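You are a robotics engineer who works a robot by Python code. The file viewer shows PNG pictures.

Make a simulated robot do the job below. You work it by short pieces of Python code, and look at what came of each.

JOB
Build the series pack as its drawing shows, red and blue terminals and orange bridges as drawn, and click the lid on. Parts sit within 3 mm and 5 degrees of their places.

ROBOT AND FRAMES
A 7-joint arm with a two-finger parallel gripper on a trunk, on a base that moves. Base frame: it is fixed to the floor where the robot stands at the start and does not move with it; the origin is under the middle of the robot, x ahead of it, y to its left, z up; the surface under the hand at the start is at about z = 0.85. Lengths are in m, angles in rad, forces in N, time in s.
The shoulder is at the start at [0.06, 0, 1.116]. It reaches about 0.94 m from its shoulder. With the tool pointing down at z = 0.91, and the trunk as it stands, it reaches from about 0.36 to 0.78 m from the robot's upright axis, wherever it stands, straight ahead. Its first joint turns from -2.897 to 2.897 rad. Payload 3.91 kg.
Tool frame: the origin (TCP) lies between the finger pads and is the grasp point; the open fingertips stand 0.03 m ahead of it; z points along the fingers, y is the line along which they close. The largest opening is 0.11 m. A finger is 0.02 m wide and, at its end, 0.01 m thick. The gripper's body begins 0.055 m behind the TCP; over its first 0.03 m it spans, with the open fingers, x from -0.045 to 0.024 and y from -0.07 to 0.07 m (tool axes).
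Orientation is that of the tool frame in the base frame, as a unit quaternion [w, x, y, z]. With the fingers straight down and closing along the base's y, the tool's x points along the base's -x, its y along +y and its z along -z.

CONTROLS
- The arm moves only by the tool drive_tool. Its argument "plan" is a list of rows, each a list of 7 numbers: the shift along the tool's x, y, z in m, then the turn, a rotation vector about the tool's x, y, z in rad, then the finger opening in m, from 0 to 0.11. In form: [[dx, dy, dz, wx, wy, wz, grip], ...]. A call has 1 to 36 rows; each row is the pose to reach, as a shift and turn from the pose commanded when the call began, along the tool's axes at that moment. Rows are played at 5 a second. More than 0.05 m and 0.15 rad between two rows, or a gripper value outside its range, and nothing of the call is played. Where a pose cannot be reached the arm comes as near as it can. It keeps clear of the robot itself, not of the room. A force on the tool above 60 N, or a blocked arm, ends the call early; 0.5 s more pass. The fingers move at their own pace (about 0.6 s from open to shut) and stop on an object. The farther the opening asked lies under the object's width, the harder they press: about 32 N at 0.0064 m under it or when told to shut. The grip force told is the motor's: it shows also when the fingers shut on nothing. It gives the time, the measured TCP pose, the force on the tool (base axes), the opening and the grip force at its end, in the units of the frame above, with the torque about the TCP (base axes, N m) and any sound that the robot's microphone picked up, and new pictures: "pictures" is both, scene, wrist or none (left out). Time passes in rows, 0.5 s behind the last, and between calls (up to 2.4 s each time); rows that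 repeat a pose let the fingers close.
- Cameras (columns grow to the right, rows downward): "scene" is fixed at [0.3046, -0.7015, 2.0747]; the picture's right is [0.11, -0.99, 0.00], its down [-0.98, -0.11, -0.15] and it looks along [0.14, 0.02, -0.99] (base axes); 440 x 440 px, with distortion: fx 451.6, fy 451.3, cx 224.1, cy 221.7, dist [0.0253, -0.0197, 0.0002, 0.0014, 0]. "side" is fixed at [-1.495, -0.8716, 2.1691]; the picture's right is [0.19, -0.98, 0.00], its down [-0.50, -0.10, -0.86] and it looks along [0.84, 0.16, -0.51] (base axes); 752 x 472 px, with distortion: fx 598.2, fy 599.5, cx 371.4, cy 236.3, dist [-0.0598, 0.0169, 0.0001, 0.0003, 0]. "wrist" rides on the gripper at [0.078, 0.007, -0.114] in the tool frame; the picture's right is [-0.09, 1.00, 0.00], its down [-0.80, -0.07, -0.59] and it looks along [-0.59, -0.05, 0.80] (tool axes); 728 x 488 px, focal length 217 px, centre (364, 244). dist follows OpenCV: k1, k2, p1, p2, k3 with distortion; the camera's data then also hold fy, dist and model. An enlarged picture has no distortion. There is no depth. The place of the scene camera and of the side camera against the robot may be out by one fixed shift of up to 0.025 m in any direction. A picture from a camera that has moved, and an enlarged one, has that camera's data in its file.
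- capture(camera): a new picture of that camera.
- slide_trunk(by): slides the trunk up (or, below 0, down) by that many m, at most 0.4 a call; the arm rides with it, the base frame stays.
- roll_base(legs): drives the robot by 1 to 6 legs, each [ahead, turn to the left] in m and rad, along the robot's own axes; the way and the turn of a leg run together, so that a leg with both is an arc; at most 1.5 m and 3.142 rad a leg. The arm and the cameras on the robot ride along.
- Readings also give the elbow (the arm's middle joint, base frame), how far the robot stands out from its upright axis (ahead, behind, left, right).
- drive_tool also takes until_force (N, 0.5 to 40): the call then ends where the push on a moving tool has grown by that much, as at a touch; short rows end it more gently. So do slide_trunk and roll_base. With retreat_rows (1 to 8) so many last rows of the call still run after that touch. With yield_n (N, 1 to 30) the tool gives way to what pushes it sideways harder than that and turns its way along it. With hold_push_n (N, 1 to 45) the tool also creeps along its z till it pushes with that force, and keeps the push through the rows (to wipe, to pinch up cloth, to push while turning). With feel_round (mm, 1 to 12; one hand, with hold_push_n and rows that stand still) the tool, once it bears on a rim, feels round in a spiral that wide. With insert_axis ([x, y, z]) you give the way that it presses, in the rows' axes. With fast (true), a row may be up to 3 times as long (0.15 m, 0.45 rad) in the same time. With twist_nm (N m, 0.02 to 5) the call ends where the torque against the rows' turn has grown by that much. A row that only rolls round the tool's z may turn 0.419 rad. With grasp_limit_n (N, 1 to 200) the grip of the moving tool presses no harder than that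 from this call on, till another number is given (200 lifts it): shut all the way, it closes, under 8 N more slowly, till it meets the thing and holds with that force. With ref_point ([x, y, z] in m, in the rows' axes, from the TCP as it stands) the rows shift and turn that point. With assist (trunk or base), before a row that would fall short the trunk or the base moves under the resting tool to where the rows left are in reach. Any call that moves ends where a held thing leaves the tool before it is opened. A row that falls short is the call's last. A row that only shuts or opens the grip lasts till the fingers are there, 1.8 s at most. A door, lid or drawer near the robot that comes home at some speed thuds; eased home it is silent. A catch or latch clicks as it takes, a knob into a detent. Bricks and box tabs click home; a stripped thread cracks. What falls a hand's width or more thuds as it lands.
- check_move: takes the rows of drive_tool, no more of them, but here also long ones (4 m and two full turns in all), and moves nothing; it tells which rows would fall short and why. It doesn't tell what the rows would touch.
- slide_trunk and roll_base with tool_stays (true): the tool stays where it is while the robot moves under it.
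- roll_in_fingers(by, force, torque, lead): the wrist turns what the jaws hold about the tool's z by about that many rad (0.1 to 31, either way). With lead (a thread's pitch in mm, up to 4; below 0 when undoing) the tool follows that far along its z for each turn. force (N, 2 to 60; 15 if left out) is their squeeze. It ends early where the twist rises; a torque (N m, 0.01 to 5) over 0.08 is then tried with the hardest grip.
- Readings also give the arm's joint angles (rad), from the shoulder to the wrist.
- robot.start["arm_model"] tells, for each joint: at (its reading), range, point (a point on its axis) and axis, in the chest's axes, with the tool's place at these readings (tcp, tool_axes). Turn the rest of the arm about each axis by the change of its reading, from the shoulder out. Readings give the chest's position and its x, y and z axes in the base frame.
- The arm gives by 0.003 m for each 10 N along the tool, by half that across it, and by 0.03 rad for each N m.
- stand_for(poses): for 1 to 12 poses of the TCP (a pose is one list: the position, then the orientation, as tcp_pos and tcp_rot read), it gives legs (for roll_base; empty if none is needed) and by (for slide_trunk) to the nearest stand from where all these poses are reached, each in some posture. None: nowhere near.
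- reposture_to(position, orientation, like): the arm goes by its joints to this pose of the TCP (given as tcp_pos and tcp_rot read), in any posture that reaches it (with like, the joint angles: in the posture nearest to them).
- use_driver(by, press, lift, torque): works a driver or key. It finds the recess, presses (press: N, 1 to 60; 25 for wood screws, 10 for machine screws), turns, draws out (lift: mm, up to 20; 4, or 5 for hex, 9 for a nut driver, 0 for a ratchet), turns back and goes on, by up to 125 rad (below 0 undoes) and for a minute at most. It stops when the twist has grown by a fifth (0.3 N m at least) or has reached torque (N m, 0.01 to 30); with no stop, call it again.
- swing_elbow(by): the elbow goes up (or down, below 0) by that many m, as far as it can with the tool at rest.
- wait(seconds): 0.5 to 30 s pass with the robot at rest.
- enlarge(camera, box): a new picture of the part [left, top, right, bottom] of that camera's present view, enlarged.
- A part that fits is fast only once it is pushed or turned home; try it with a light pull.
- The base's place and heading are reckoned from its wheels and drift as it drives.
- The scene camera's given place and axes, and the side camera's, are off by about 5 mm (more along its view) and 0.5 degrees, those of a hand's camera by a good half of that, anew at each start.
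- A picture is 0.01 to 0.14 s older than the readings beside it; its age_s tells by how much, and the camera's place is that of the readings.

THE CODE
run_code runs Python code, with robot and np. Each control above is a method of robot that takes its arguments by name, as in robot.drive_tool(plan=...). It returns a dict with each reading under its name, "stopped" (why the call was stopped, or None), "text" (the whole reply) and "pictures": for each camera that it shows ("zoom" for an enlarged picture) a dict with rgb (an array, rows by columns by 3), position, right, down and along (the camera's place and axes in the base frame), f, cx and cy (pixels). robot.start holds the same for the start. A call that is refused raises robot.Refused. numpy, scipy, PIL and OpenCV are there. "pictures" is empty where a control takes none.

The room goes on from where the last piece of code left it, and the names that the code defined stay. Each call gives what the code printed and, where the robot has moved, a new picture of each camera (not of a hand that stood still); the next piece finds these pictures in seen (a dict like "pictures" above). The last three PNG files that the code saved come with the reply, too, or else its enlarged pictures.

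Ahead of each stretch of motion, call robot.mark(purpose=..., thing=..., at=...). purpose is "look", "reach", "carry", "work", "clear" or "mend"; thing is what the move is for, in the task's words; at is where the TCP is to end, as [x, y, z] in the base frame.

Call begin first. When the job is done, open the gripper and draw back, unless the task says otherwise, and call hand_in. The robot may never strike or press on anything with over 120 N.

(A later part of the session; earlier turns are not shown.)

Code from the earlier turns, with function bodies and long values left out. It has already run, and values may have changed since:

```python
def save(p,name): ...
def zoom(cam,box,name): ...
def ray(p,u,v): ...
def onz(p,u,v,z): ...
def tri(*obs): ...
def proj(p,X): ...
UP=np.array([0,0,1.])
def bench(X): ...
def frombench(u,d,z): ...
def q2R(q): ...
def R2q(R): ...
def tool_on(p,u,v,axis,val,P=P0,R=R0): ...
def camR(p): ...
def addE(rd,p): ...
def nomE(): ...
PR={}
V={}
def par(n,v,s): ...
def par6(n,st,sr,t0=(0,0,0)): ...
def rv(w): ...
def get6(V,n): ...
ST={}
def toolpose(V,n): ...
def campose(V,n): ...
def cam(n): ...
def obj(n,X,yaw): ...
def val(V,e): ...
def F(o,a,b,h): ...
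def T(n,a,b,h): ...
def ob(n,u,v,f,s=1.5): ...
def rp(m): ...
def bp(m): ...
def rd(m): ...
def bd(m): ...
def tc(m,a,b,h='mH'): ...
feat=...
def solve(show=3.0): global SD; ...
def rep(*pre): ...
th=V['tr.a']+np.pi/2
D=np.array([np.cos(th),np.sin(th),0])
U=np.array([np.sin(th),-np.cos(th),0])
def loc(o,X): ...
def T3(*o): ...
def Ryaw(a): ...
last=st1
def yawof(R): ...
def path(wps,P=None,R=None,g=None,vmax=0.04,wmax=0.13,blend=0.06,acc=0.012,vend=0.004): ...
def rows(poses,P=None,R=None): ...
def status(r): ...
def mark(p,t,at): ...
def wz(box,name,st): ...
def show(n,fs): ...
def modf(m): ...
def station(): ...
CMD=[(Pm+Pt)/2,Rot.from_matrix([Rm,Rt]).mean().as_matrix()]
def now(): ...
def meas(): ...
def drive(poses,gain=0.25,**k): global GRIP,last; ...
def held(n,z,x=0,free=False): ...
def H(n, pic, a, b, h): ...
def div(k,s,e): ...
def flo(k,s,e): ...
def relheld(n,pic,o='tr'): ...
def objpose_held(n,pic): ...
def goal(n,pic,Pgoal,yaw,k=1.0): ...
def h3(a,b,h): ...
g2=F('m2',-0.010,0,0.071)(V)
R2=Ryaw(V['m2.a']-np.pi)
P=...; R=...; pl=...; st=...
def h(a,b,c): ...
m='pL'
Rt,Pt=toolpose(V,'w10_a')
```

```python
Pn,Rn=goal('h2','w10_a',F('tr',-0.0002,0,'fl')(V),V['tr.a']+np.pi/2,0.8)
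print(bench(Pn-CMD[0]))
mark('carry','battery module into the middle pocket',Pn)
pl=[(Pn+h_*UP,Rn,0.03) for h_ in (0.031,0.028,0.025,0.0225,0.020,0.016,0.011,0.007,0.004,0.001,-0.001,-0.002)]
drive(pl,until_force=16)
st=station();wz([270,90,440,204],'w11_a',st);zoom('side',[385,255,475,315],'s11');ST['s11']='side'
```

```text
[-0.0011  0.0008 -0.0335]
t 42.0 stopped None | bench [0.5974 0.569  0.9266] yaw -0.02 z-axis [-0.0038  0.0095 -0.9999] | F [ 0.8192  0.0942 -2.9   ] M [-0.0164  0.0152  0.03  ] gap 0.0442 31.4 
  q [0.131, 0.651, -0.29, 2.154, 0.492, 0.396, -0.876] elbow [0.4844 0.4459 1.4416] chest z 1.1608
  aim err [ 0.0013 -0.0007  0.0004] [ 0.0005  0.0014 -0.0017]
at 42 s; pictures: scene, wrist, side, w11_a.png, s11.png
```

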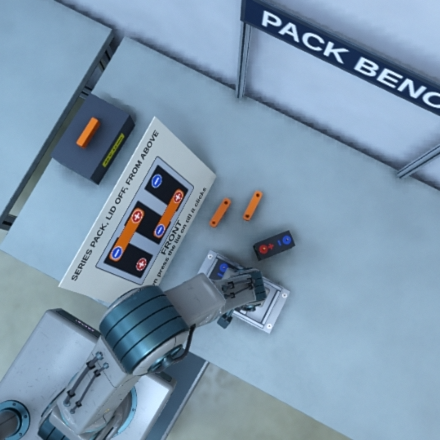

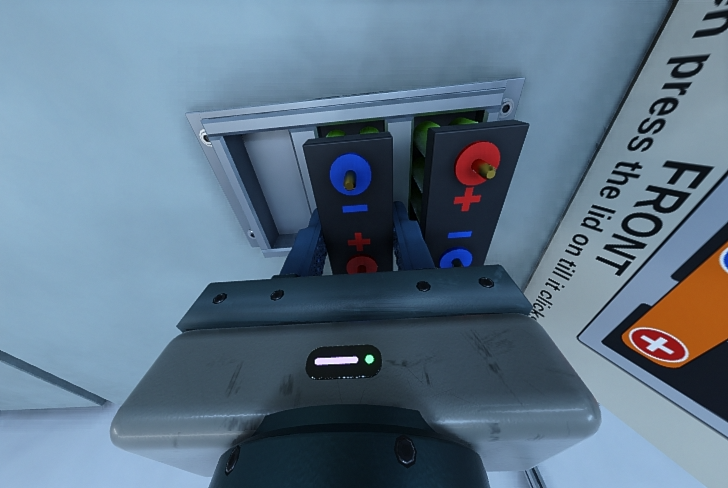

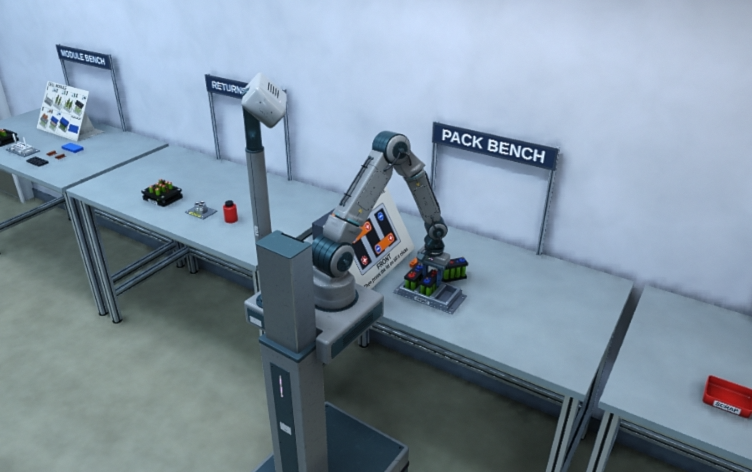

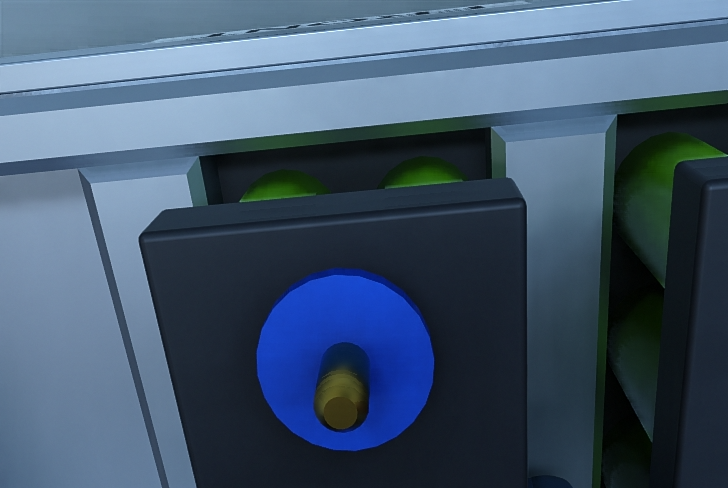

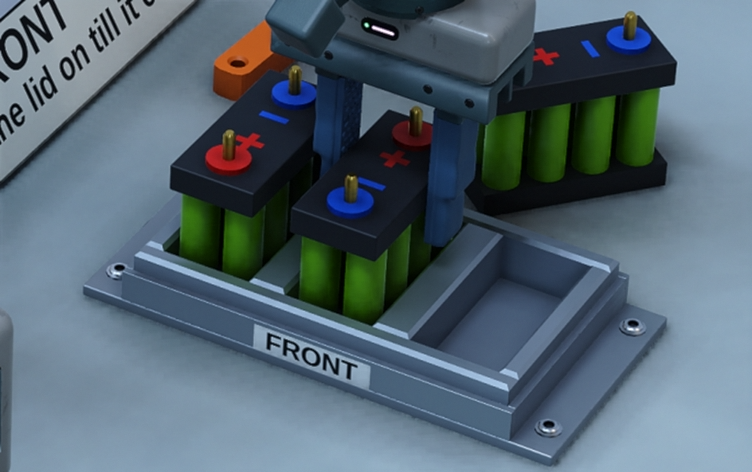

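```python
P,R=now()
mark('clear','battery module in the middle pocket',P+0.07*UP)
drive([(P-0.0005*UP,R,0.052)],gain=0.2)
g1=F('m1',0,0,0.071)(V);R1=Ryaw(V['m1.a'])
P,R=now()
mark('reach','battery module behind the tray',g1)
pl=path([(np.r_[P[:2],1.01],R,0.052),(np.r_[g1[:2],1.01],R1,0.072),(g1+0.065*UP,R1,None)],blend=0.035,vmax=0.035)
for p in pl: print(bench(p[0]),round(np.degrees(yawof(p[1])-th)))
drive(pl)
st=station();wz([270,115,440,229],'w12_a',st);show('w12_a',modf('m1'));wz([200,0,560,241],'w12_b',st)
```

```text
t 42.8 stopped None | bench [0.5972 0.5696 0.9252] yaw -0.13 z-axis [ 0.0018  0.0125 -0.9999] | F [ 0.3625  0.4567 -0.6   ] M [-0.0129  0.0058 -0.03  ] gap 0.0516 0.0 
  q [0.129, 0.653, -0.29, 2.157, 0.492, 0.382, -0.876] elbow [0.4842 0.4454 1.4423] chest z 1.1608
  aim err [ 0.0008  0.     -0.0006] [ 0.0034 -0.0045 -0.0033]
[0.5966 0.5696 0.9363] 0
[0.5966 0.5696 0.9583] 0
[0.5969 0.5714 0.9891] 0
[0.5997 0.5859 1.0066] -3
[0.6036 0.607  1.01  ] -10
[0.6077 0.6285 1.01  ] -18
[0.6118 0.6501 1.01  ] -25
[0.6158 0.6716 1.01  ] -32
[0.6199 0.693  1.0079] -40
[0.6221 0.7049 0.9945] -41
[0.6221 0.7049 0.9848] -41
t 45.5 stopped None | bench [0.6217 0.7058 0.9853] yaw -40.58 z-axis [-0.0039  0.0007 -1.    ] | F [ 0.1991 -0.2456  0.3   ] M [0.0246 0.0199 0.03  ] gap 0.0718 0.0 
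  q [-0.079, 0.812, -0.565, 1.658, 0.557, 0.84, -0.075] elbow [0.4398 0.4895 1.4001] chest z 1.161
  aim err [-0.0004  0.0009  0.0005] [0.0007 0.0039 0.0023]
rp [356.7 217.4]
bp [390.1 526.3]
rd [359.1 194.8]
bd [390.3 491.4]
t-- [226.2 107.8]
t-+ [475.   85.3]
t++ [489.1 533.6]
t+- [304.1 546.7]
b-- [269.9  45.8]
b-+ [453.4  28.7]
b++ [469.  394.4]
b+- [322.7 405.7]
at 46 s; pictures: scene, wrist, side, w12_a.png, w12_b.png
```

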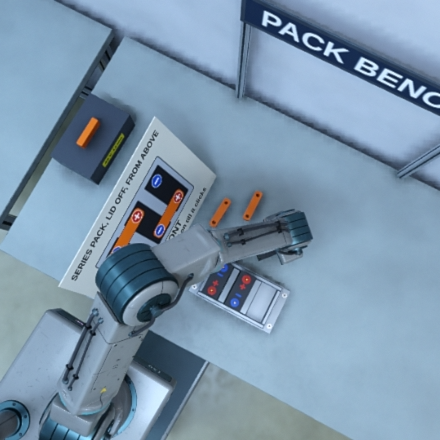

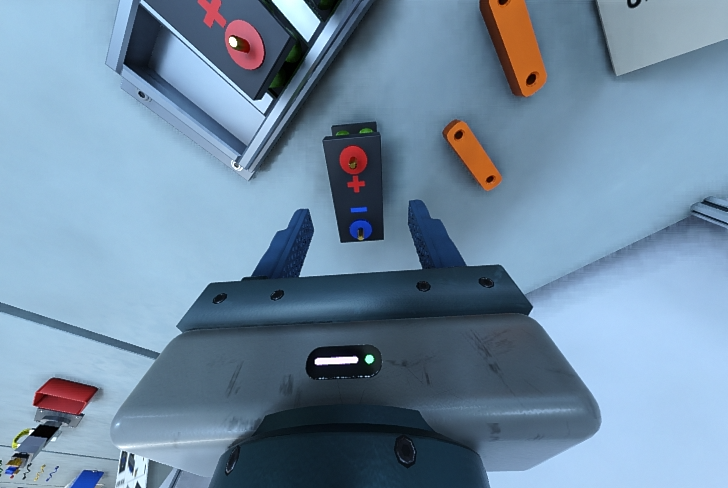

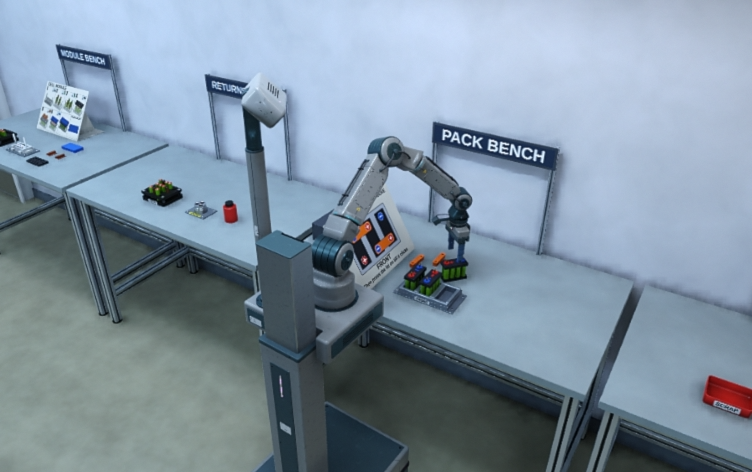

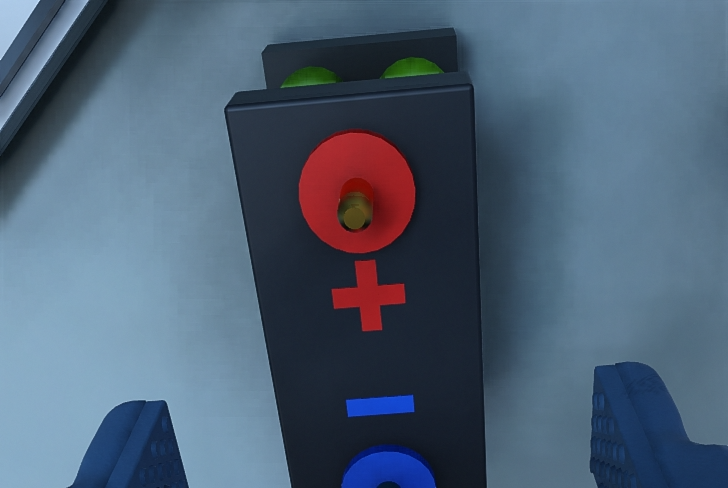

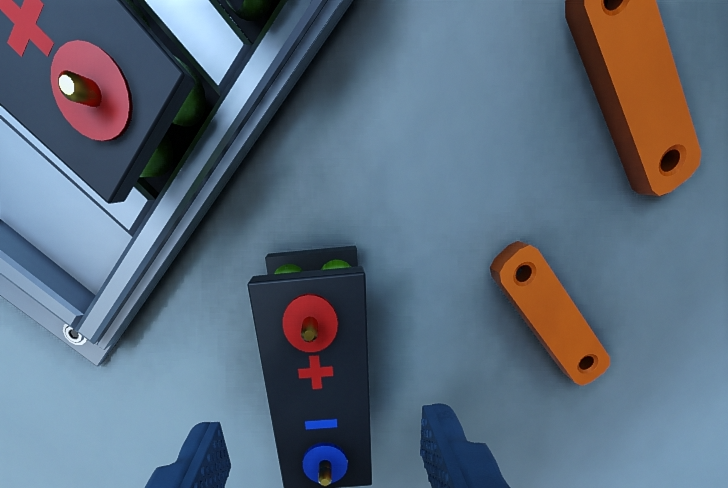

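```python
m='m1';obj('pM',F('tr',0,0,0)(V),V['tr.a']-np.pi/2);par('pM.z',0.006,0.003)
for a in [('w12_a',355.5,217.5,rp(m)),('w12_a',225,108,tc(m,-1,-1)),('w12_a',473,86,tc(m,-1,1)),('w12_a',268,45,tc(m,-1,-1,0)),('w12_a',453,28,tc(m,-1,1,0)),
('w12_b',672.5,160,feat['b1 h far']),('w12_b',524.5,273.5,feat['b2 h near']),('w12_b',588,363.5,feat['b2 h far']),('w12_b',67,85,rp('pM')),('w12_b',108,201,tc('pM',-1,1)),('w12_b',184,73,tc('pM',-1,-1))]: ob(*a)
solve();g1=F('m1',0,0,0.070)(V);R1=Ryaw(V['m1.a'])
mark('reach','battery module behind the tray',g1)
pl=path([(g1,R1,0.066)],vmax=0.02)+[(g1,R1,0.066),(g1,R1,0.03)]
drive(pl)
if abs(last['finger_gap']-0.0435)<0.002 and last['stopped'] is None:
    P,R=now();RT=Ryaw(V['tr.a']+np.pi/2)
    tg=F('tr',2*V['mp'],0,0.0056+0.070)(V)
    mark('carry','battery module to the right pocket of the tray',tg)
    pl=path([(np.r_[P[:2],1.045],R,None),(np.r_[tg[:2],1.045],RT,None),(tg+0.039*UP,None,None)],blend=0.04,vmax=0.035)
    drive(pl)
    st=station();wz([270,100,440,214],'w13_a',st);wz([270,70,590,284],'w13_b',st)
    zoom('side',[385,255,475,315],'s13');ST['s13']='side'
```

```text
rms 0.5172851204912703
t 47.4 stopped None | bench [0.6203 0.7042 0.9184] yaw -40.58 z-axis [-0.0056  0.003  -1.    ] | F [-0.1527  0.6904  0.5   ] M [ 0.1135  0.0106 -0.05  ] gap 0.0435 32.5 
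  q [-0.047, 0.925, -0.518, 1.66, 0.644, 0.733, -0.141] elbow [0.4475 0.5176 1.3641] chest z 1.1608
  >> mean force: [-0.33, 0.11, 0.08]
  aim err [-0.0018 -0.0006 -0.0006] [0.003  0.0056 0.0023]
t 50.7 stopped None | bench [0.6601 0.5585 0.9648] yaw 0.09 z-axis [ 0.0043 -0.0012 -1.    ] | F [-0.1407  0.3744 -3.3   ] M [-0.0328  0.0304 -0.01  ] gap 0.0436 31.8 
  q [0.18, 0.613, -0.408, 2.08, 0.461, 0.532, -0.979] elbow [0.4966 0.4302 1.4545] chest z 1.1622
  aim err [-0.001  -0.0007  0.0012] [-0.0013 -0.0043  0.0006]
at 51 s; pictures: scene, wrist, side, w13_a.png, w13_b.png, s13.png
```

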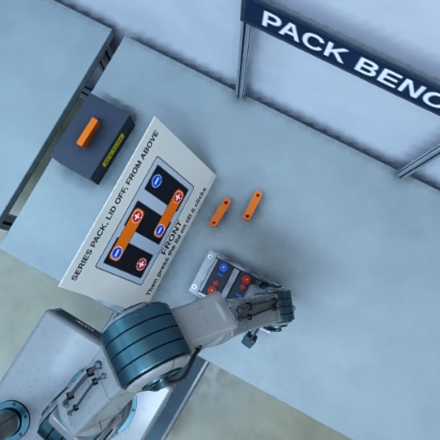

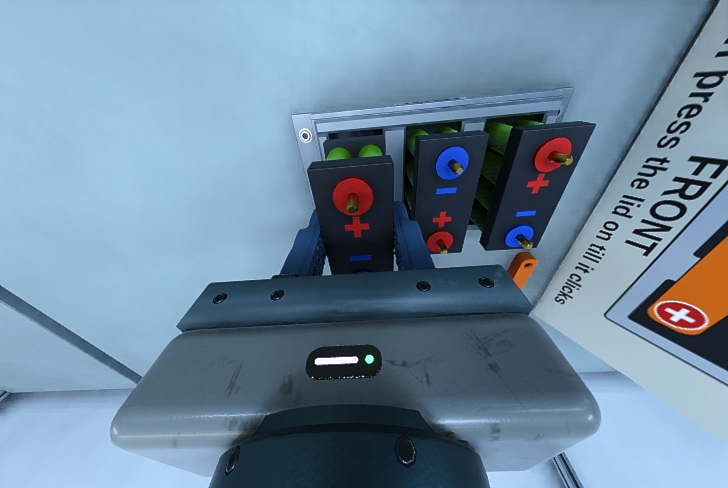

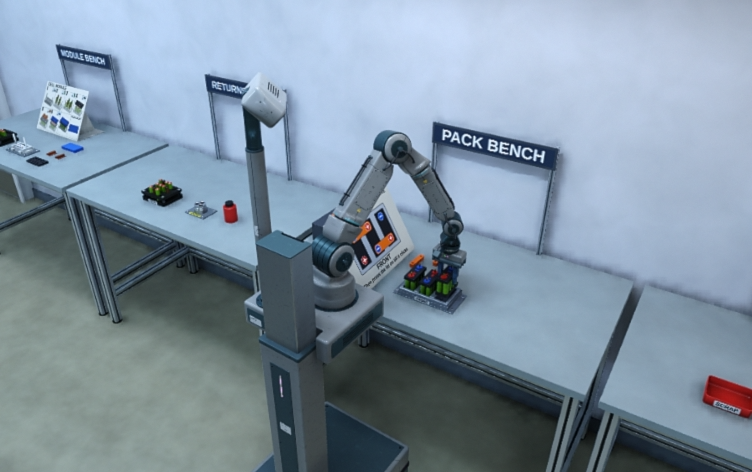

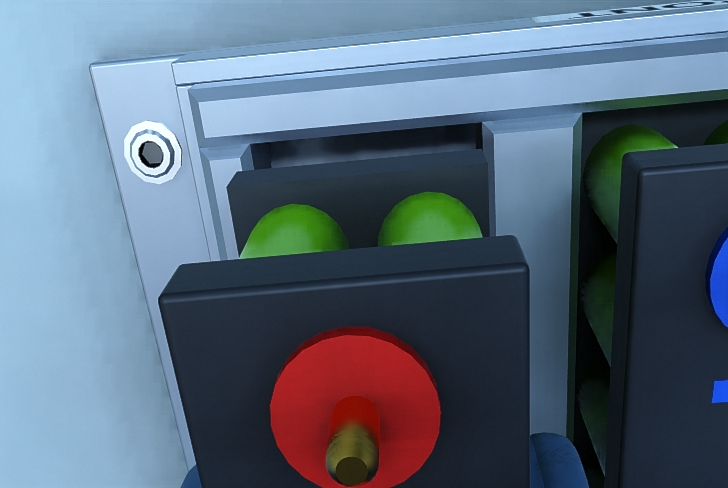

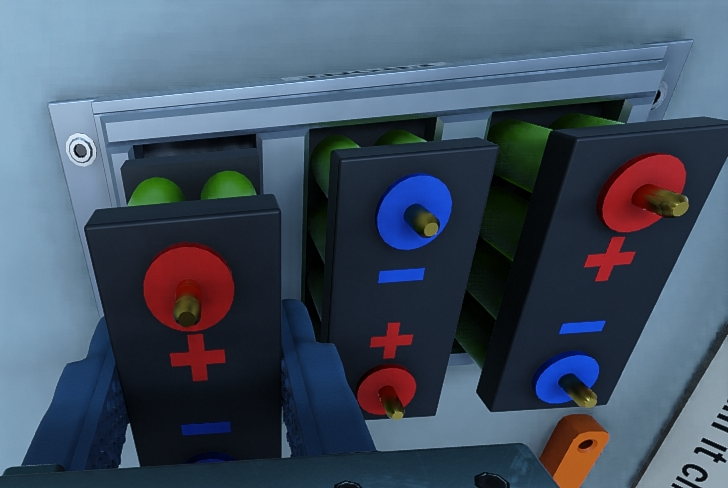

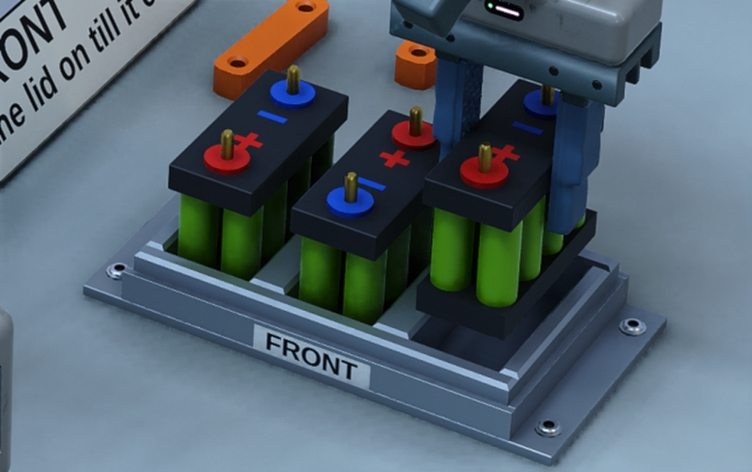

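```python
held('h1',0.070,0.0)
def h(a,b,c): return H('h1','w13_a',a,b,c)
obj('pL2',F('tr',-0.064,0,0)(V),V['tr.a']+np.pi/2);par('pL2.z',0.0056,0.001);m='pL2'
for a in [('w13_a',350.5,470.5,h('-mp',0,'mP')),('w13_a',158,299,h('-mL','-mW','mH')),('w13_a',530,266,h('-mL','mW','mH')),('w13_a',237,171,h('-mL','-mW',0)),('w13_a',482,150,h('-mL','mW',0)),
('w13_a',494,133,div(1,1,-1)),('w13_a',573,126,div(1,-1,-1)),('w13_a',152.5,152.5,feat['tray screw FR'],2.5),('w13_a',90,66,F('tr','px','-py','ph')),('w13_a',198,102,F('tr','ex','-e2','rh')),('w13_a',205,138,F('tr','ex','-e1','rh')),
('w13_b',693,41,F('tr','-px','-py','ph')),('w13_b',681.5,208.5,rp(m)),('w13_b',590.5,403,bp(m)),('w13_b',642,193,rd(m)),('w13_b',567,379,bd(m)),('w13_b',609,403,tc(m,1,1)),('w13_b',492,412,tc(m,1,-1)),
('w13_b',431,229,bp('pM')),('w13_b',397,414,rp('pM')),('w13_b',415,212,bd('pM')),('w13_b',497,145,tc('pM',1,-1)),('w13_b',435,415,tc('pM',-1,-1)),
('s13',226.5,132,rp(m)),('s13',293,67.5,bp(m)),('s13',351,174,bp('pM')),('s13',416,108,rp('pM')),('s13',350,199,bd('pM')),('s13',291,207,tc('pM',1,-1)),('s13',376,236,tc('pM',1,1)),
('s13',485,146,h('-mp',0,'mP')),('s13',484,170,h('-mp',0,'mD')),('s13',424,178,h('-mL','mW','mH')),('s13',512,208,h('-mL','-mW','mH')),('s13',416,307,h('-mL','mW',0)),
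]: ob(*a)
solve();rep('st13','h1','tr','wr');relheld('h1','w13_a')
for m in ('pL2','pM'): print(m,'in tray',loc('tr',F(m,0,0,0)(V)),(V[m+'.a']-V['tr.a'])%np.pi-np.pi/2)
Rt,Pt=toolpose(V,'w13_a');print('tool fit',bench(Pt),'read',bench(meas()[0]),'cmd',bench(CMD[0]))
```

```text
rms 0.5270179711655215
st13.tx=-0.0011(0.0004) st13.rx=-0.0004(0.0015) st13.ty=-0.0006(0.0004) st13.ry=0.0008(0.0018) st13.tz=0.0000(0.0004) st13.rz=0.0007(0.0015)
h1.tx=-0.0003(0.0005) h1.rx=0.0030(0.0021) h1.ty=-0.0002(0.0002) h1.ry=-0.0001(0.0031) h1.tz=0.0680(0.0010) h1.rz=0.0008(0.0031)
tr.x=0.3136(0.0005) tr.y=-0.7554(0.0004) tr.a=-1.9289(0.0013)
wr.tx=0.0013(0.0005) wr.rx=-0.0041(0.0007) wr.ty=0.0032(0.0001) wr.ry=0.0014(0.0012) wr.tz=0.0001(0.0009) wr.rz=-0.0050(0.0011)
bottom centre in tr [0.0647 0.0011 0.0459] long axis [ 0.0015  1.     -0.0013] up [-0.0072  0.0013  1.    ]
pL2 in tray [-0.0646  0.0004  0.0059] 0.004015181049448646
pM in tray [-0.      0.0003  0.0061] -0.0034646411692464962
tool fit [0.6611 0.5602 0.9633] read [0.6601 0.5585 0.9648] cmd [0.6609 0.5591 0.9639]
at 51 s; pictures: none, as the robot has not moved
```

```python
Pn,Rn=goal('h1','w13_a',F('tr',2*V['mp']-0.0002,0,'fl')(V),V['tr.a']+np.pi/2,0.8)
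print(bench(Pn-CMD[0]))
mark('carry','battery module into the right pocket',Pn)
pl=[(Pn+h_*UP,Rn,0.03) for h_ in (0.036,0.032,0.028,0.025,0.0225,0.020,0.016,0.011,0.007,0.004,0.001,-0.001,-0.002)]
drive(pl,until_force=16)
st=station();wz([270,100,440,214],'w14_a',st);wz([360,180,480,261],'w14_b',st);zoom('side',[385,255,475,315],'s14');ST['s14']='side'
```

```text
[-0.0006 -0.0011 -0.0405]
t 53.5 stopped None | bench [0.6613 0.5591 0.9248] yaw -0.02 z-axis [-0.0055 -0.003  -1.    ] | F [ 0.0477 -1.264   4.2   ] M [0.2492 0.1043 0.08  ] gap 0.0436 32.0 
  q [0.246, 0.698, -0.332, 2.075, 0.51, 0.454, -1.028] elbow [0.5177 0.4457 1.4297] chest z 1.1624
  aim err [0.001  0.0012 0.0035] [-0.0037  0.0009 -0.0027]
at 54 s; pictures: scene, wrist, side, w14_a.png, w14_b.png, s14.png
```

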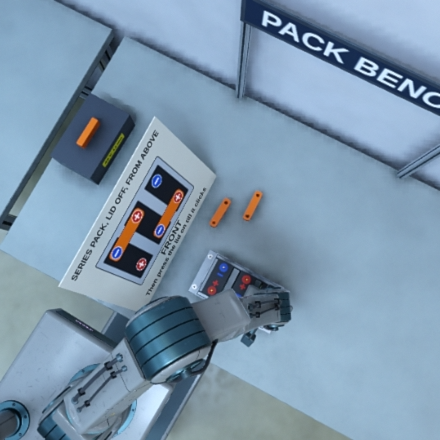

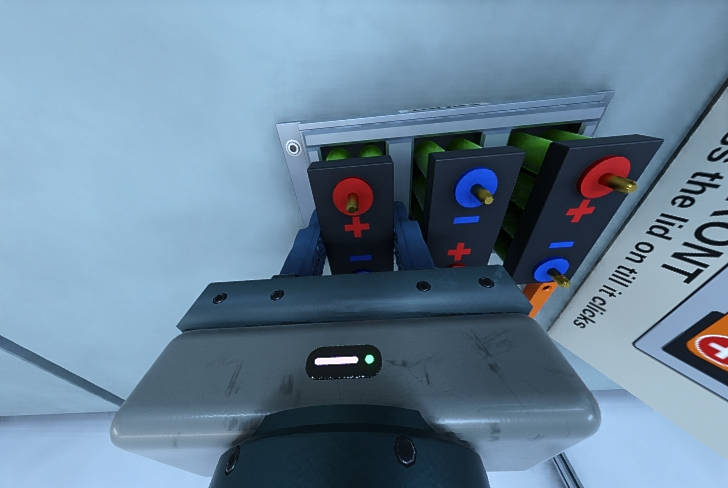

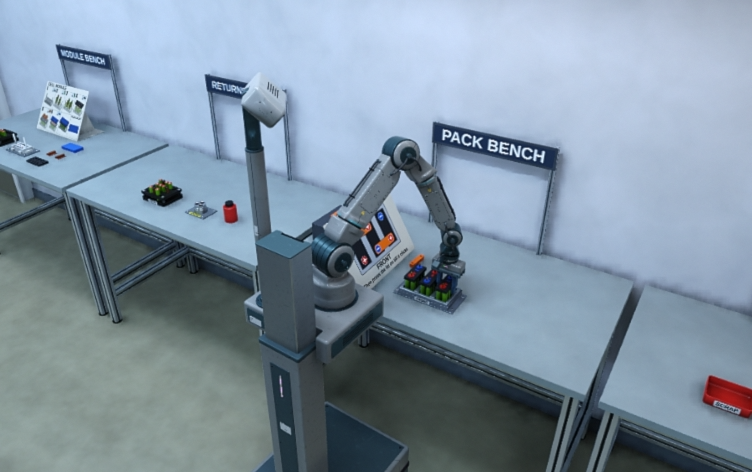

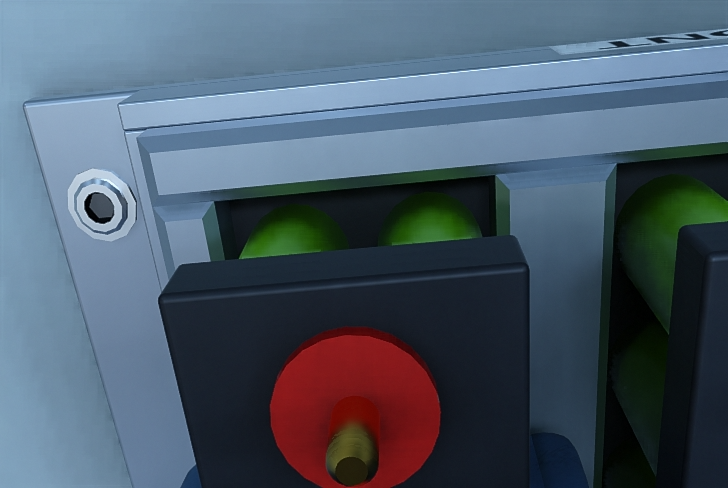

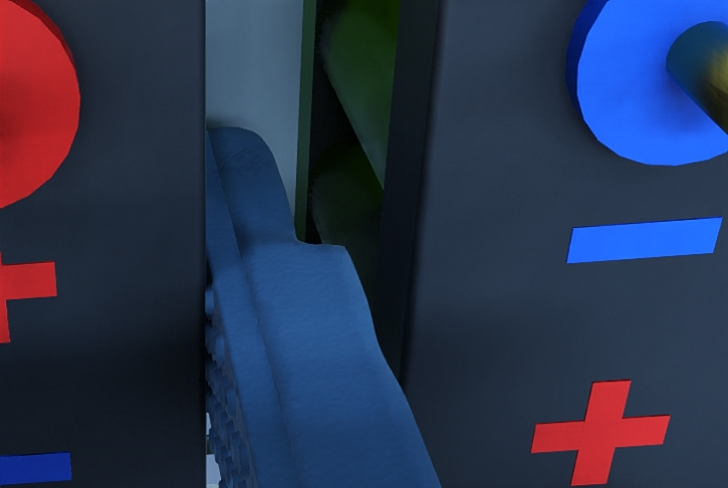

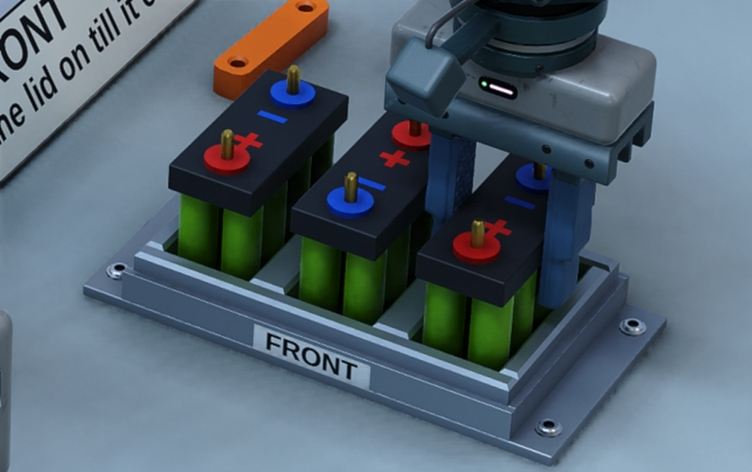

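```python
P,R=now()
mark('clear','battery module in the right pocket',P+0.07*UP)
drive([(P+0.002*UP+0.001*U,R,0.051)],gain=0.2)
gb=F('b1',0,0,0.0325)(V);Rb=Ryaw(V['b1.a'])
P,R=now()
mark('reach','first orange bridge',gb)
pl=path([(np.r_[P[:2],1.02],R,0.051),(np.r_[gb[:2],1.01],Rb,0.045),(gb+0.035*UP,Rb,None)],blend=0.045,vmax=0.038)
drive(pl)
st=station();wz([270,130,440,244],'w15_a',st);show('w15_a',{'n':feat['b1 h near'],'f':feat['b1 h far']})
zoom('side',[385,255,475,315],'s15');ST['s15']='side';zoom('scene',[197,248,283,334],'t15');ST['t15']='scene'
```

```text
t 54.2 stopped None | bench [0.6618 0.5574 0.9224] yaw -0.02 z-axis [-0.0055 -0.003  -1.    ] | F [ 0.1062 -1.1352  0.5   ] M [-0.0094 -0.0035 -0.02  ] gap 0.0511 0.0 
  q [0.251, 0.7, -0.33, 2.073, 0.51, 0.452, -1.03] elbow [0.5151 0.4499 1.4296] chest z 1.1622
  aim err [ 0.0003 -0.0009 -0.0018] [-0.0028  0.0007 -0.002 ]
t 57.4 stopped None | bench [0.4544 0.7207 0.9163] yaw -3.78 z-axis [ 0.0034  0.0045 -1.    ] | F [ 0.0119 -0.316   0.7   ] M [-0.021  -0.0293 -0.02  ] gap 0.0446 0.0 
  q [-0.283, 0.859, -0.386, 1.74, 0.492, 0.637, -0.374] elbow [0.3691 0.4991 1.3838] chest z 1.161
  aim err [ 0.0005 -0.0012 -0.0006] [ 0.0045 -0.0034  0.0029]
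n [365.6 147.5]
f [396.4 448.7]
at 57 s; pictures: scene, wrist, side, w15_a.png, s15.png, t15.png
```

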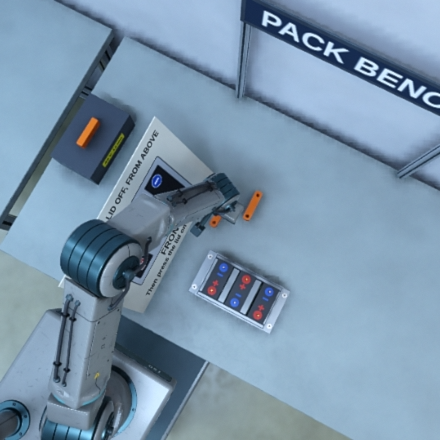

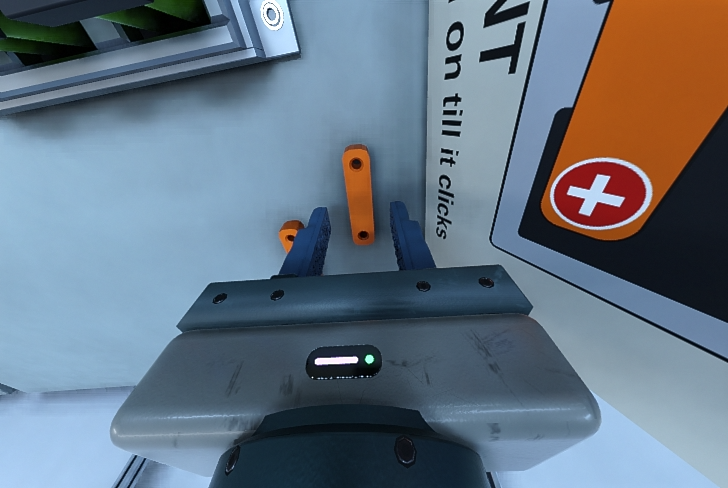

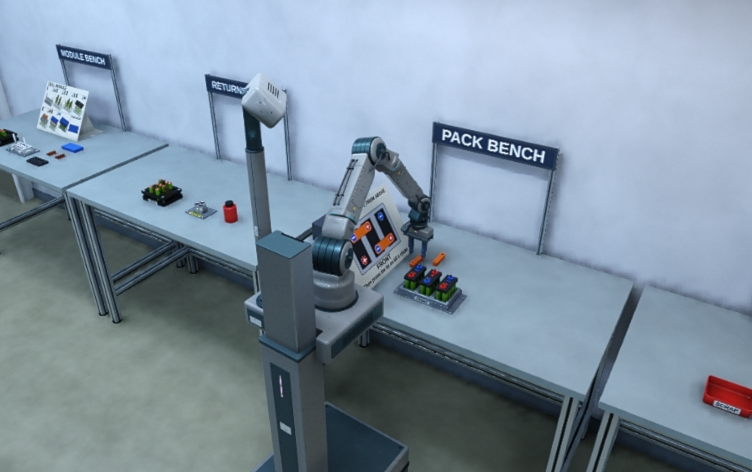

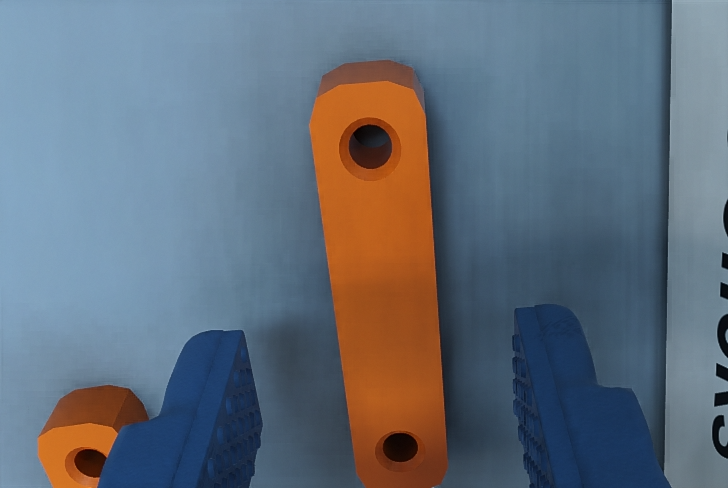

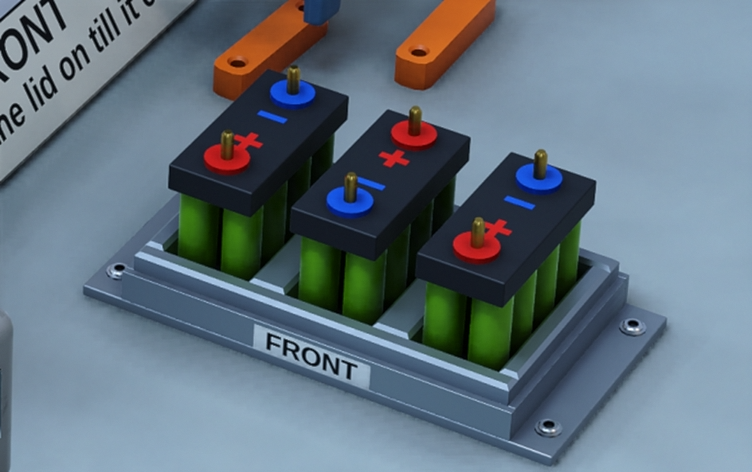

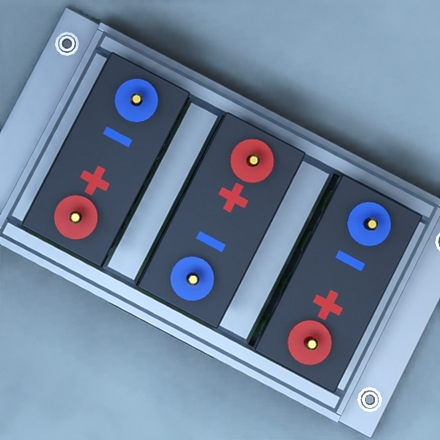

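```python
obj('pR',F('tr',0.064,0,0)(V),V['tr.a']+np.pi/2);par('pR.z',0.0056,0.002)
for a in [('w15_a',370,149,feat['b1 h near']),('w15_a',400.5,450.5,feat['b1 h far']),
('t15',75,217.5,rp('pL2')),('t15',136.5,99.5,bp('pL2')),('t15',193,279.5,bp('pM')),('t15',253.5,160,rp('pM')),('t15',312,344,rp('pR')),('t15',372,224.5,bp('pR')),('t15',66.5,43.5,feat['tray screw BL']),('t15',369.5,399.5,feat['tray screw FR']),
('s15',477.5,220,rp('pR')),('s15',541,151.5,bp('pR')),('s15',476.5,244,rd('pR')),('s15',539.5,176,bd('pR')),('s15',416,252,tc('pR',-1,1)),('s15',504,282,tc('pR',-1,-1)),('s15',596,181,tc('pR',1,-1))]: ob(*a)
solve();rep('b1','z0','bH','st15')
for m in ('pL2','pM','pR'): print(m,'in tray',loc('tr',F(m,0,0,0)(V)),(V[m+'.a']-V['tr.a'])%np.pi-np.pi/2)
print('pin spans',np.linalg.norm(bp('pL2')(V)-rp('pM')(V)),np.linalg.norm(bp('pM')(V)-rp('pR')(V)),2*V['mp'])
gb=F('b1',0,0,0.0325)(V);Rb=Ryaw(V['b1.a'])
Rt,Pt=toolpose(V,'w15_a');print('tool fit',bench(Pt),'cmd',bench(CMD[0]),'goal',bench(gb))
CMD[0]=(CMD[0]+Pt)/2
mark('reach','first orange bridge',gb)
pl=path([(gb,Rb,0.040)],vmax=0.015,vend=0.002)+[(gb,Rb,0.040),(gb,Rb,0.012)]
drive(pl)
st=station();wz([270,150,440,264],'w16_a',st)
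```

```text
rms 0.5171187364331663
b1.x=0.5162(0.0005) b1.y=-0.6787(0.0004) b1.a=-0.4277(0.0053)
z0=0.8495(0.0010)
bH=0.0146(0.0005)
st15.tx=-0.0004(0.0004) st15.rx=-0.0002(0.0020) st15.ty=-0.0004(0.0004) st15.ry=0.0002(0.0020) st15.tz=-0.0002(0.0006) st15.rz=-0.0001(0.0020)
pL2 in tray [-0.0645  0.0003  0.0061] 0.003866484049859009
pM in tray [-0.0001  0.0003  0.006 ] -0.003259847754703449
pR in tray [ 0.0642 -0.0005  0.0061] -0.006190387018735866
pin spans 0.06464297434365444 0.06422417913993511 0.06396798116124781
tool fit [0.4538 0.7213 0.9163] cmd [0.454  0.7216 0.9168] goal [0.4537 0.7219 0.882 ]
t 59.1 stopped None | bench [0.4542 0.7216 0.882 ] yaw -3.78 z-axis [ 0.0034  0.0045 -1.    ] | F [-0.0823  0.5032  0.8   ] M [ 0.0058  0.0129 -0.01  ] gap 0.0197 24.8 
  q [-0.257, 0.927, -0.347, 1.723, 0.513, 0.579, -0.387] elbow [0.372  0.513  1.3607] chest z 1.161
  >> mean force: [-0.09, -0.03, 0.07]
  aim err [ 0.0004 -0.0003 -0.    ] [ 0.0045 -0.0034  0.0023]
at 59 s; pictures: scene, wrist, side, w16_a.png
```

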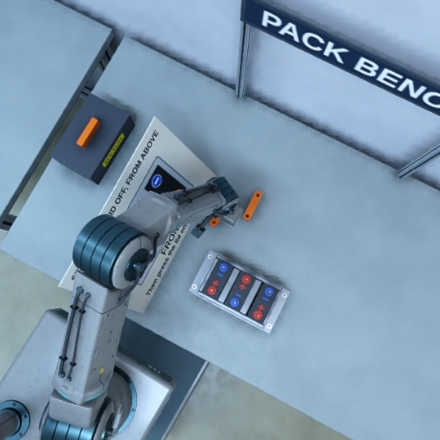

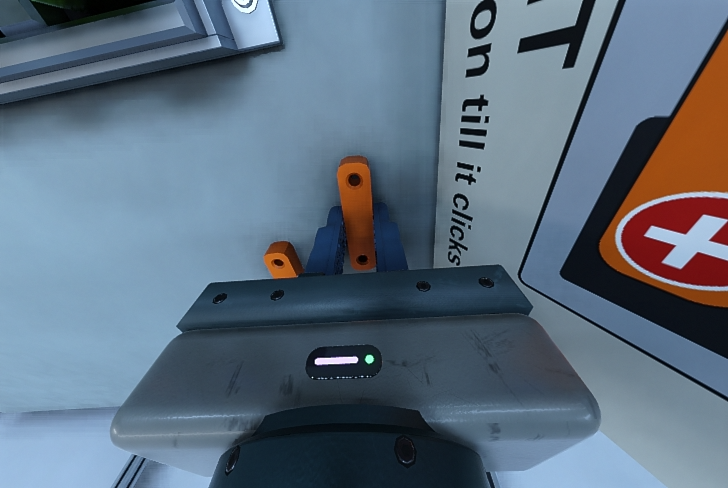

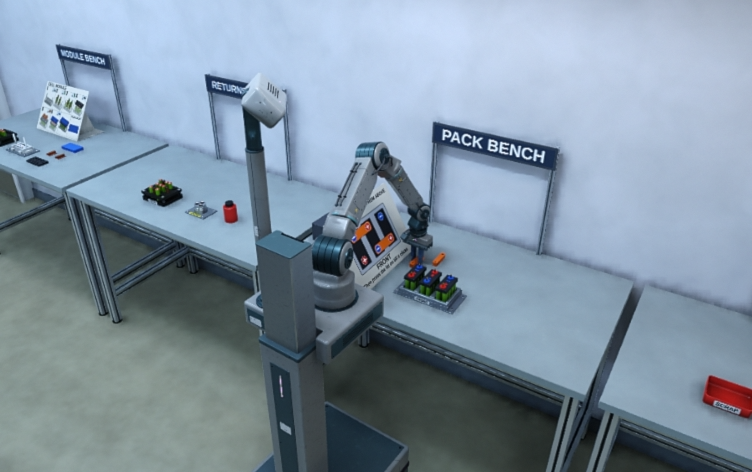

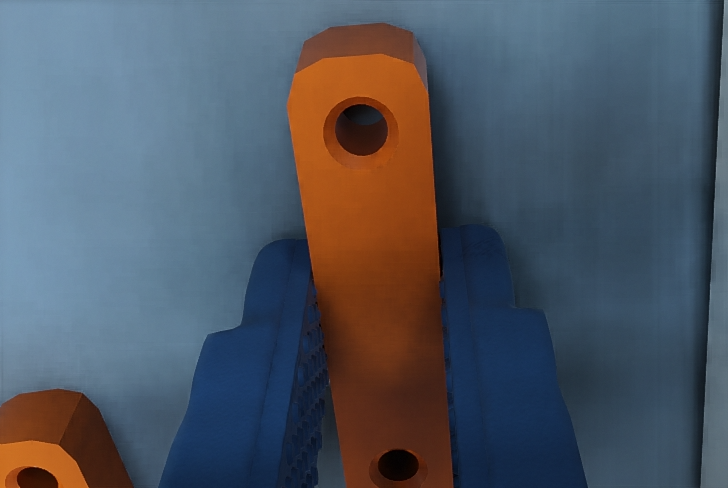

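```python
def bridge_goal(A,B):
    c=(A+B)/2;return c,np.arctan2(B[1]-A[1],B[0]-A[0])
c1,y1=bridge_goal(bd('pL2')(V),rd('pM')(V))
P,R=now();RT=Ryaw(y1);tg=c1+0.0325*UP
mark('carry','first orange bridge to the back terminals of the left and middle modules',tg)
pl=path([(P+0.03*UP,R,0.012),(np.r_[P[:2],1.03]+0.01*U,Ryaw(th-0.6),None),(np.r_[tg[:2],1.03],RT,None),(tg+0.0235*UP,None,None)],blend=0.05,vmax=0.035)
for p in pl: print(bench(p[0]),round(np.degrees(yawof(p[1])-th)))
drive(pl)
st=station();wz([265,150,445,271],'w17_a',st);wz([200,110,480,298],'w17_b',st)
zoom('side',[385,250,465,300],'s17');ST['s17']='side'
```

```text
[0.4538 0.7219 0.8923] -4
[0.4545 0.7219 0.9137] -4
[0.4561 0.7219 0.9376] -9
[0.458  0.7219 0.9612] -16
[0.4601 0.7218 0.9847] -23
[0.4651 0.7177 1.0072] -30
[0.4742 0.7076 1.0221] -37
[0.485  0.6942 1.0286] -44
[0.4964 0.6797 1.03  ] -51
[0.5077 0.6651 1.03  ] -59
[0.519  0.6504 1.03  ] -66
[0.5303 0.6357 1.03  ] -73
[0.5416 0.6211 1.0296] -80
[0.5527 0.6066 1.0268] -87
[0.5633 0.593  1.0158] -90
[0.5644 0.5915 0.9957] -90
[0.5644 0.5915 0.9864] -90
t 62.9 stopped None | bench [0.5653 0.5906 0.9852] yaw -89.67 z-axis [ 0.  0. -1.] | F [ 0.0936  0.0352 -1.5   ] M [-0.0152 -0.0164  0.02  ] gap 0.0197 32.4 
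  q [-0.363, 0.658, -0.796, 2.126, 0.775, 0.674, 0.541] elbow [0.373  0.4437 1.4459] chest z 1.1621
  aim err [ 0.0009 -0.0009 -0.0012] [0.     0.     0.0039]
at 63 s; pictures: scene, wrist, side, w17_a.png, w17_b.png, s17.png
```

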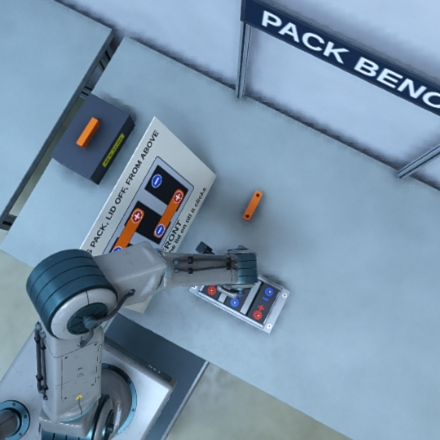

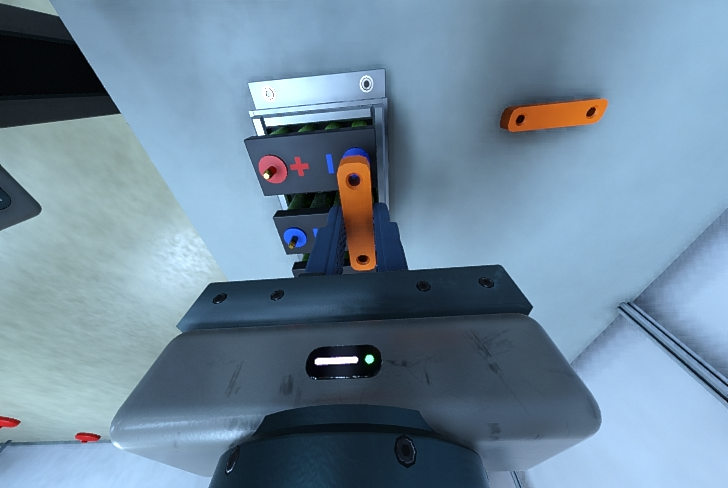

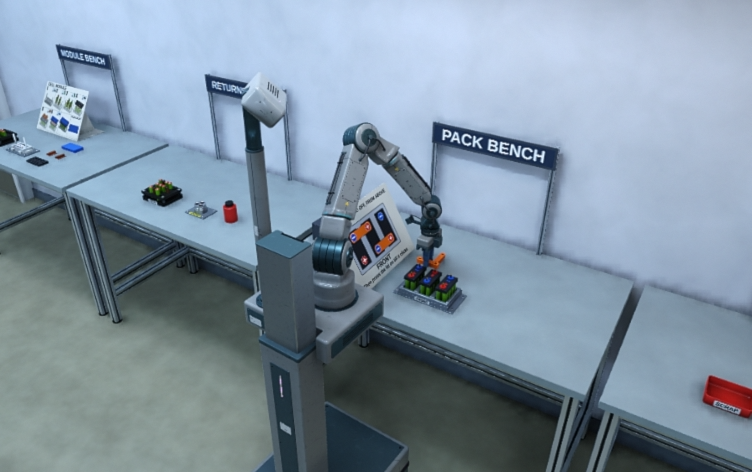

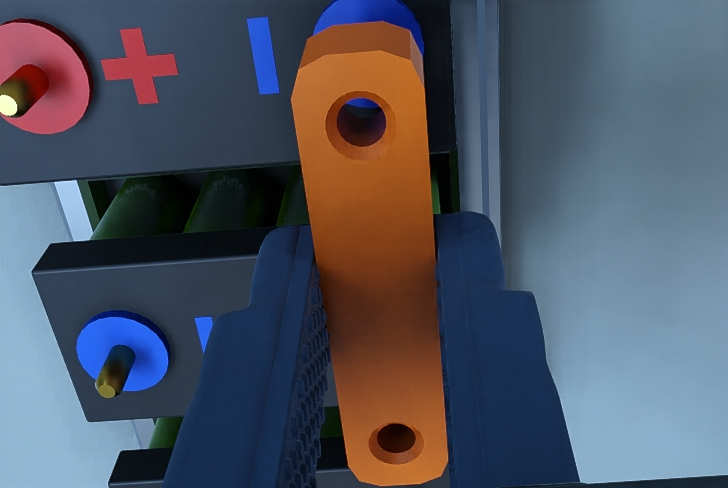

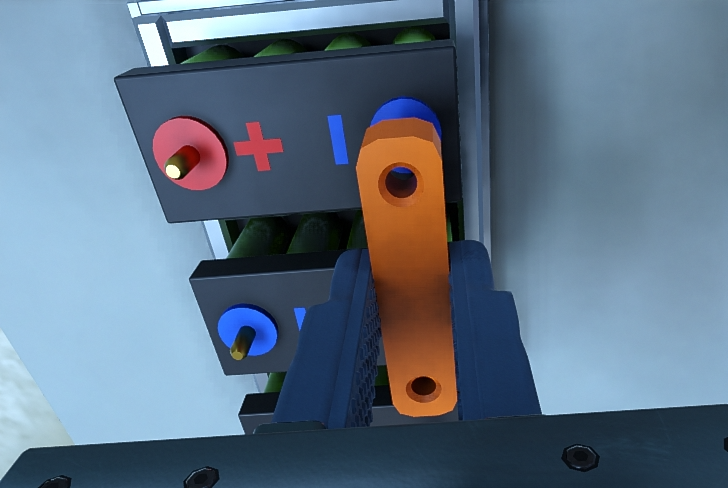

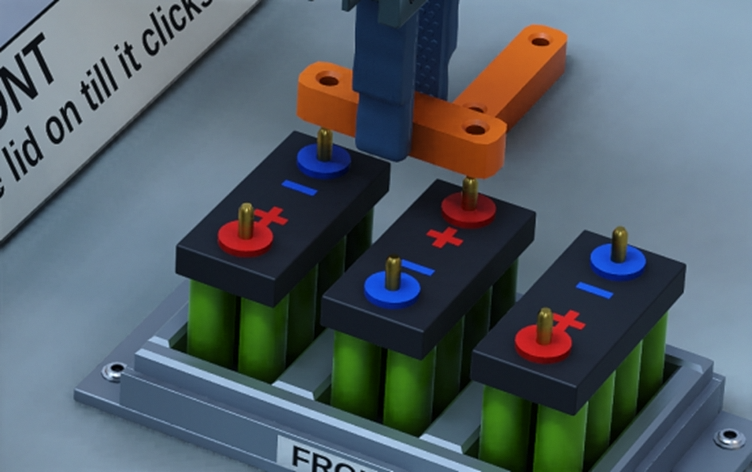

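```python
held('hb1',0.0325);PR['hb1.ry']=(0,0.008);PR['hb1.tz']=(0.0325,0.002)
def h(a,b,c): return H('hb1','w17_a',a,b,c)
for a in [('w17_a',361,125.5,h('-mp',0,'bH')),('w17_a',396.5,443.5,h('mp',0,'bH')),('w17_a',107,391,bp('pM')),('w17_a',7,106,rp('pL2')),('w17_a',122.5,353,bd('pM')),('w17_a',32,274,tc('pM',1,-1)),('w17_a',87,422,tc('pM',1,1)),
('w17_b',114,78,tc('pL2',-1,1)),('w17_b',455,45,tc('pL2',1,1)),('w17_b',167,224,tc('pL2',-1,-1)),('w17_b',459,202,tc('pL2',1,-1)),
('s17',328,79,h('-mp',0,'bH')),('s17',475.5,127.5,h('mp',0,'bH')),('s17',325.5,130,bp('pL2')),('s17',470.5,178.5,rp('pM')),('s17',246.5,205,rp('pL2')),('s17',393.5,256.5,bp('pM')),('s17',545,309,rp('pR')),('s17',620,228,bp('pR')),('s17',323.5,159,bd('pL2')),('s17',468.5,207.5,rd('pM'))]: ob(*a)
solve();rep('st17','hb1','wr');relheld('hb1','w17_a')
print('hole-pin',bench(h('-mp',0,0)(V)-bp('pL2')(V)),bench(h('mp',0,0)(V)-rp('pM')(V)))
Rt,Pt=toolpose(V,'w17_a');print('tool fit',bench(Pt),'read',bench(meas()[0]),'cmd',bench(CMD[0]))
```

```text
rms 0.5256759764657125
st17.tx=0.0005(0.0005) st17.rx=0.0004(0.0019) st17.ty=0.0009(0.0003) st17.ry=-0.0000(0.0019) st17.tz=0.0003(0.0004) st17.rz=0.0001(0.0017)
hb1.tx=0.0003(0.0004) hb1.rx=-0.0000(0.0049) hb1.ty=-0.0000(0.0002) hb1.ry=-0.0014(0.0063) hb1.tz=0.0310(0.0009) hb1.rz=0.0003(0.0038)
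wr.tx=0.0016(0.0004) wr.rx=-0.0041(0.0007) wr.ty=0.0032(0.0001) wr.ry=0.0014(0.0011) wr.tz=-0.0003(0.0008) wr.rz=-0.0052(0.0011)
bottom centre in tr [-0.0319  0.0323  0.1033] long axis [1.     0.0036 0.0003] up [-0.0003 -0.0004  1.    ]
hole-pin [0.0005 0.     0.0087] [0.0001 0.0002 0.0089]
tool fit [0.5652 0.5913 0.9841] read [0.5653 0.5906 0.9852] cmd [0.5646 0.5913 0.9861]
at 63 s; pictures: none, as the robot has not moved
```

```python
c1,y1=bridge_goal(bd('pL2')(V),rd('pM')(V))
Pn,Rn=goal('hb1','w17_a',c1,y1,0.5);print(bench(Pn-CMD[0]))
mark('carry','first orange bridge on to its terminals',Pn)
pl=[(Pn+h_*UP,Rn,0.012) for h_ in (0.019,0.016,0.013,0.010,0.007,0.004,0.002,0.0,-0.002,-0.0035,-0.005)]
drive(pl,until_force=12)
st=station();wz([265,150,445,271],'w18_a',st);zoom('side',[385,250,465,300],'s18');ST['s18']='side'
```

```text
[-0.0003 -0.0001 -0.0226]
t 65.8 stopped stopped in row 11: the force on the tool changed by as much as was asked; the commanded pose now lies on the row's line, as far along as the tool got | bench [0.5638 0.5908 0.9641] yaw -89.67 z-axis [ 0.0023  0.0033 -1.    ] | F [-0.8192 -0.0942  0.4   ] M [-0.0468 -0.0176 -0.03  ] gap 0.0197 31.8 
  q [-0.325, 0.695, -0.742, 2.128, 0.822, 0.628, 0.506] elbow [0.3783 0.4544 1.4388] chest z 1.162
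  >> stopped in row 11: the force on the tool changed by as much as was asked; the commanded pose now lies on the row's line, as far along as the tool got
  aim err [-0.0006 -0.0004  0.0057] [ 0.0035 -0.0024  0.0042]
  (commanded pose taken from the reading)
at 66 s; pictures: scene, wrist, side, w18_a.png, s18.png
```

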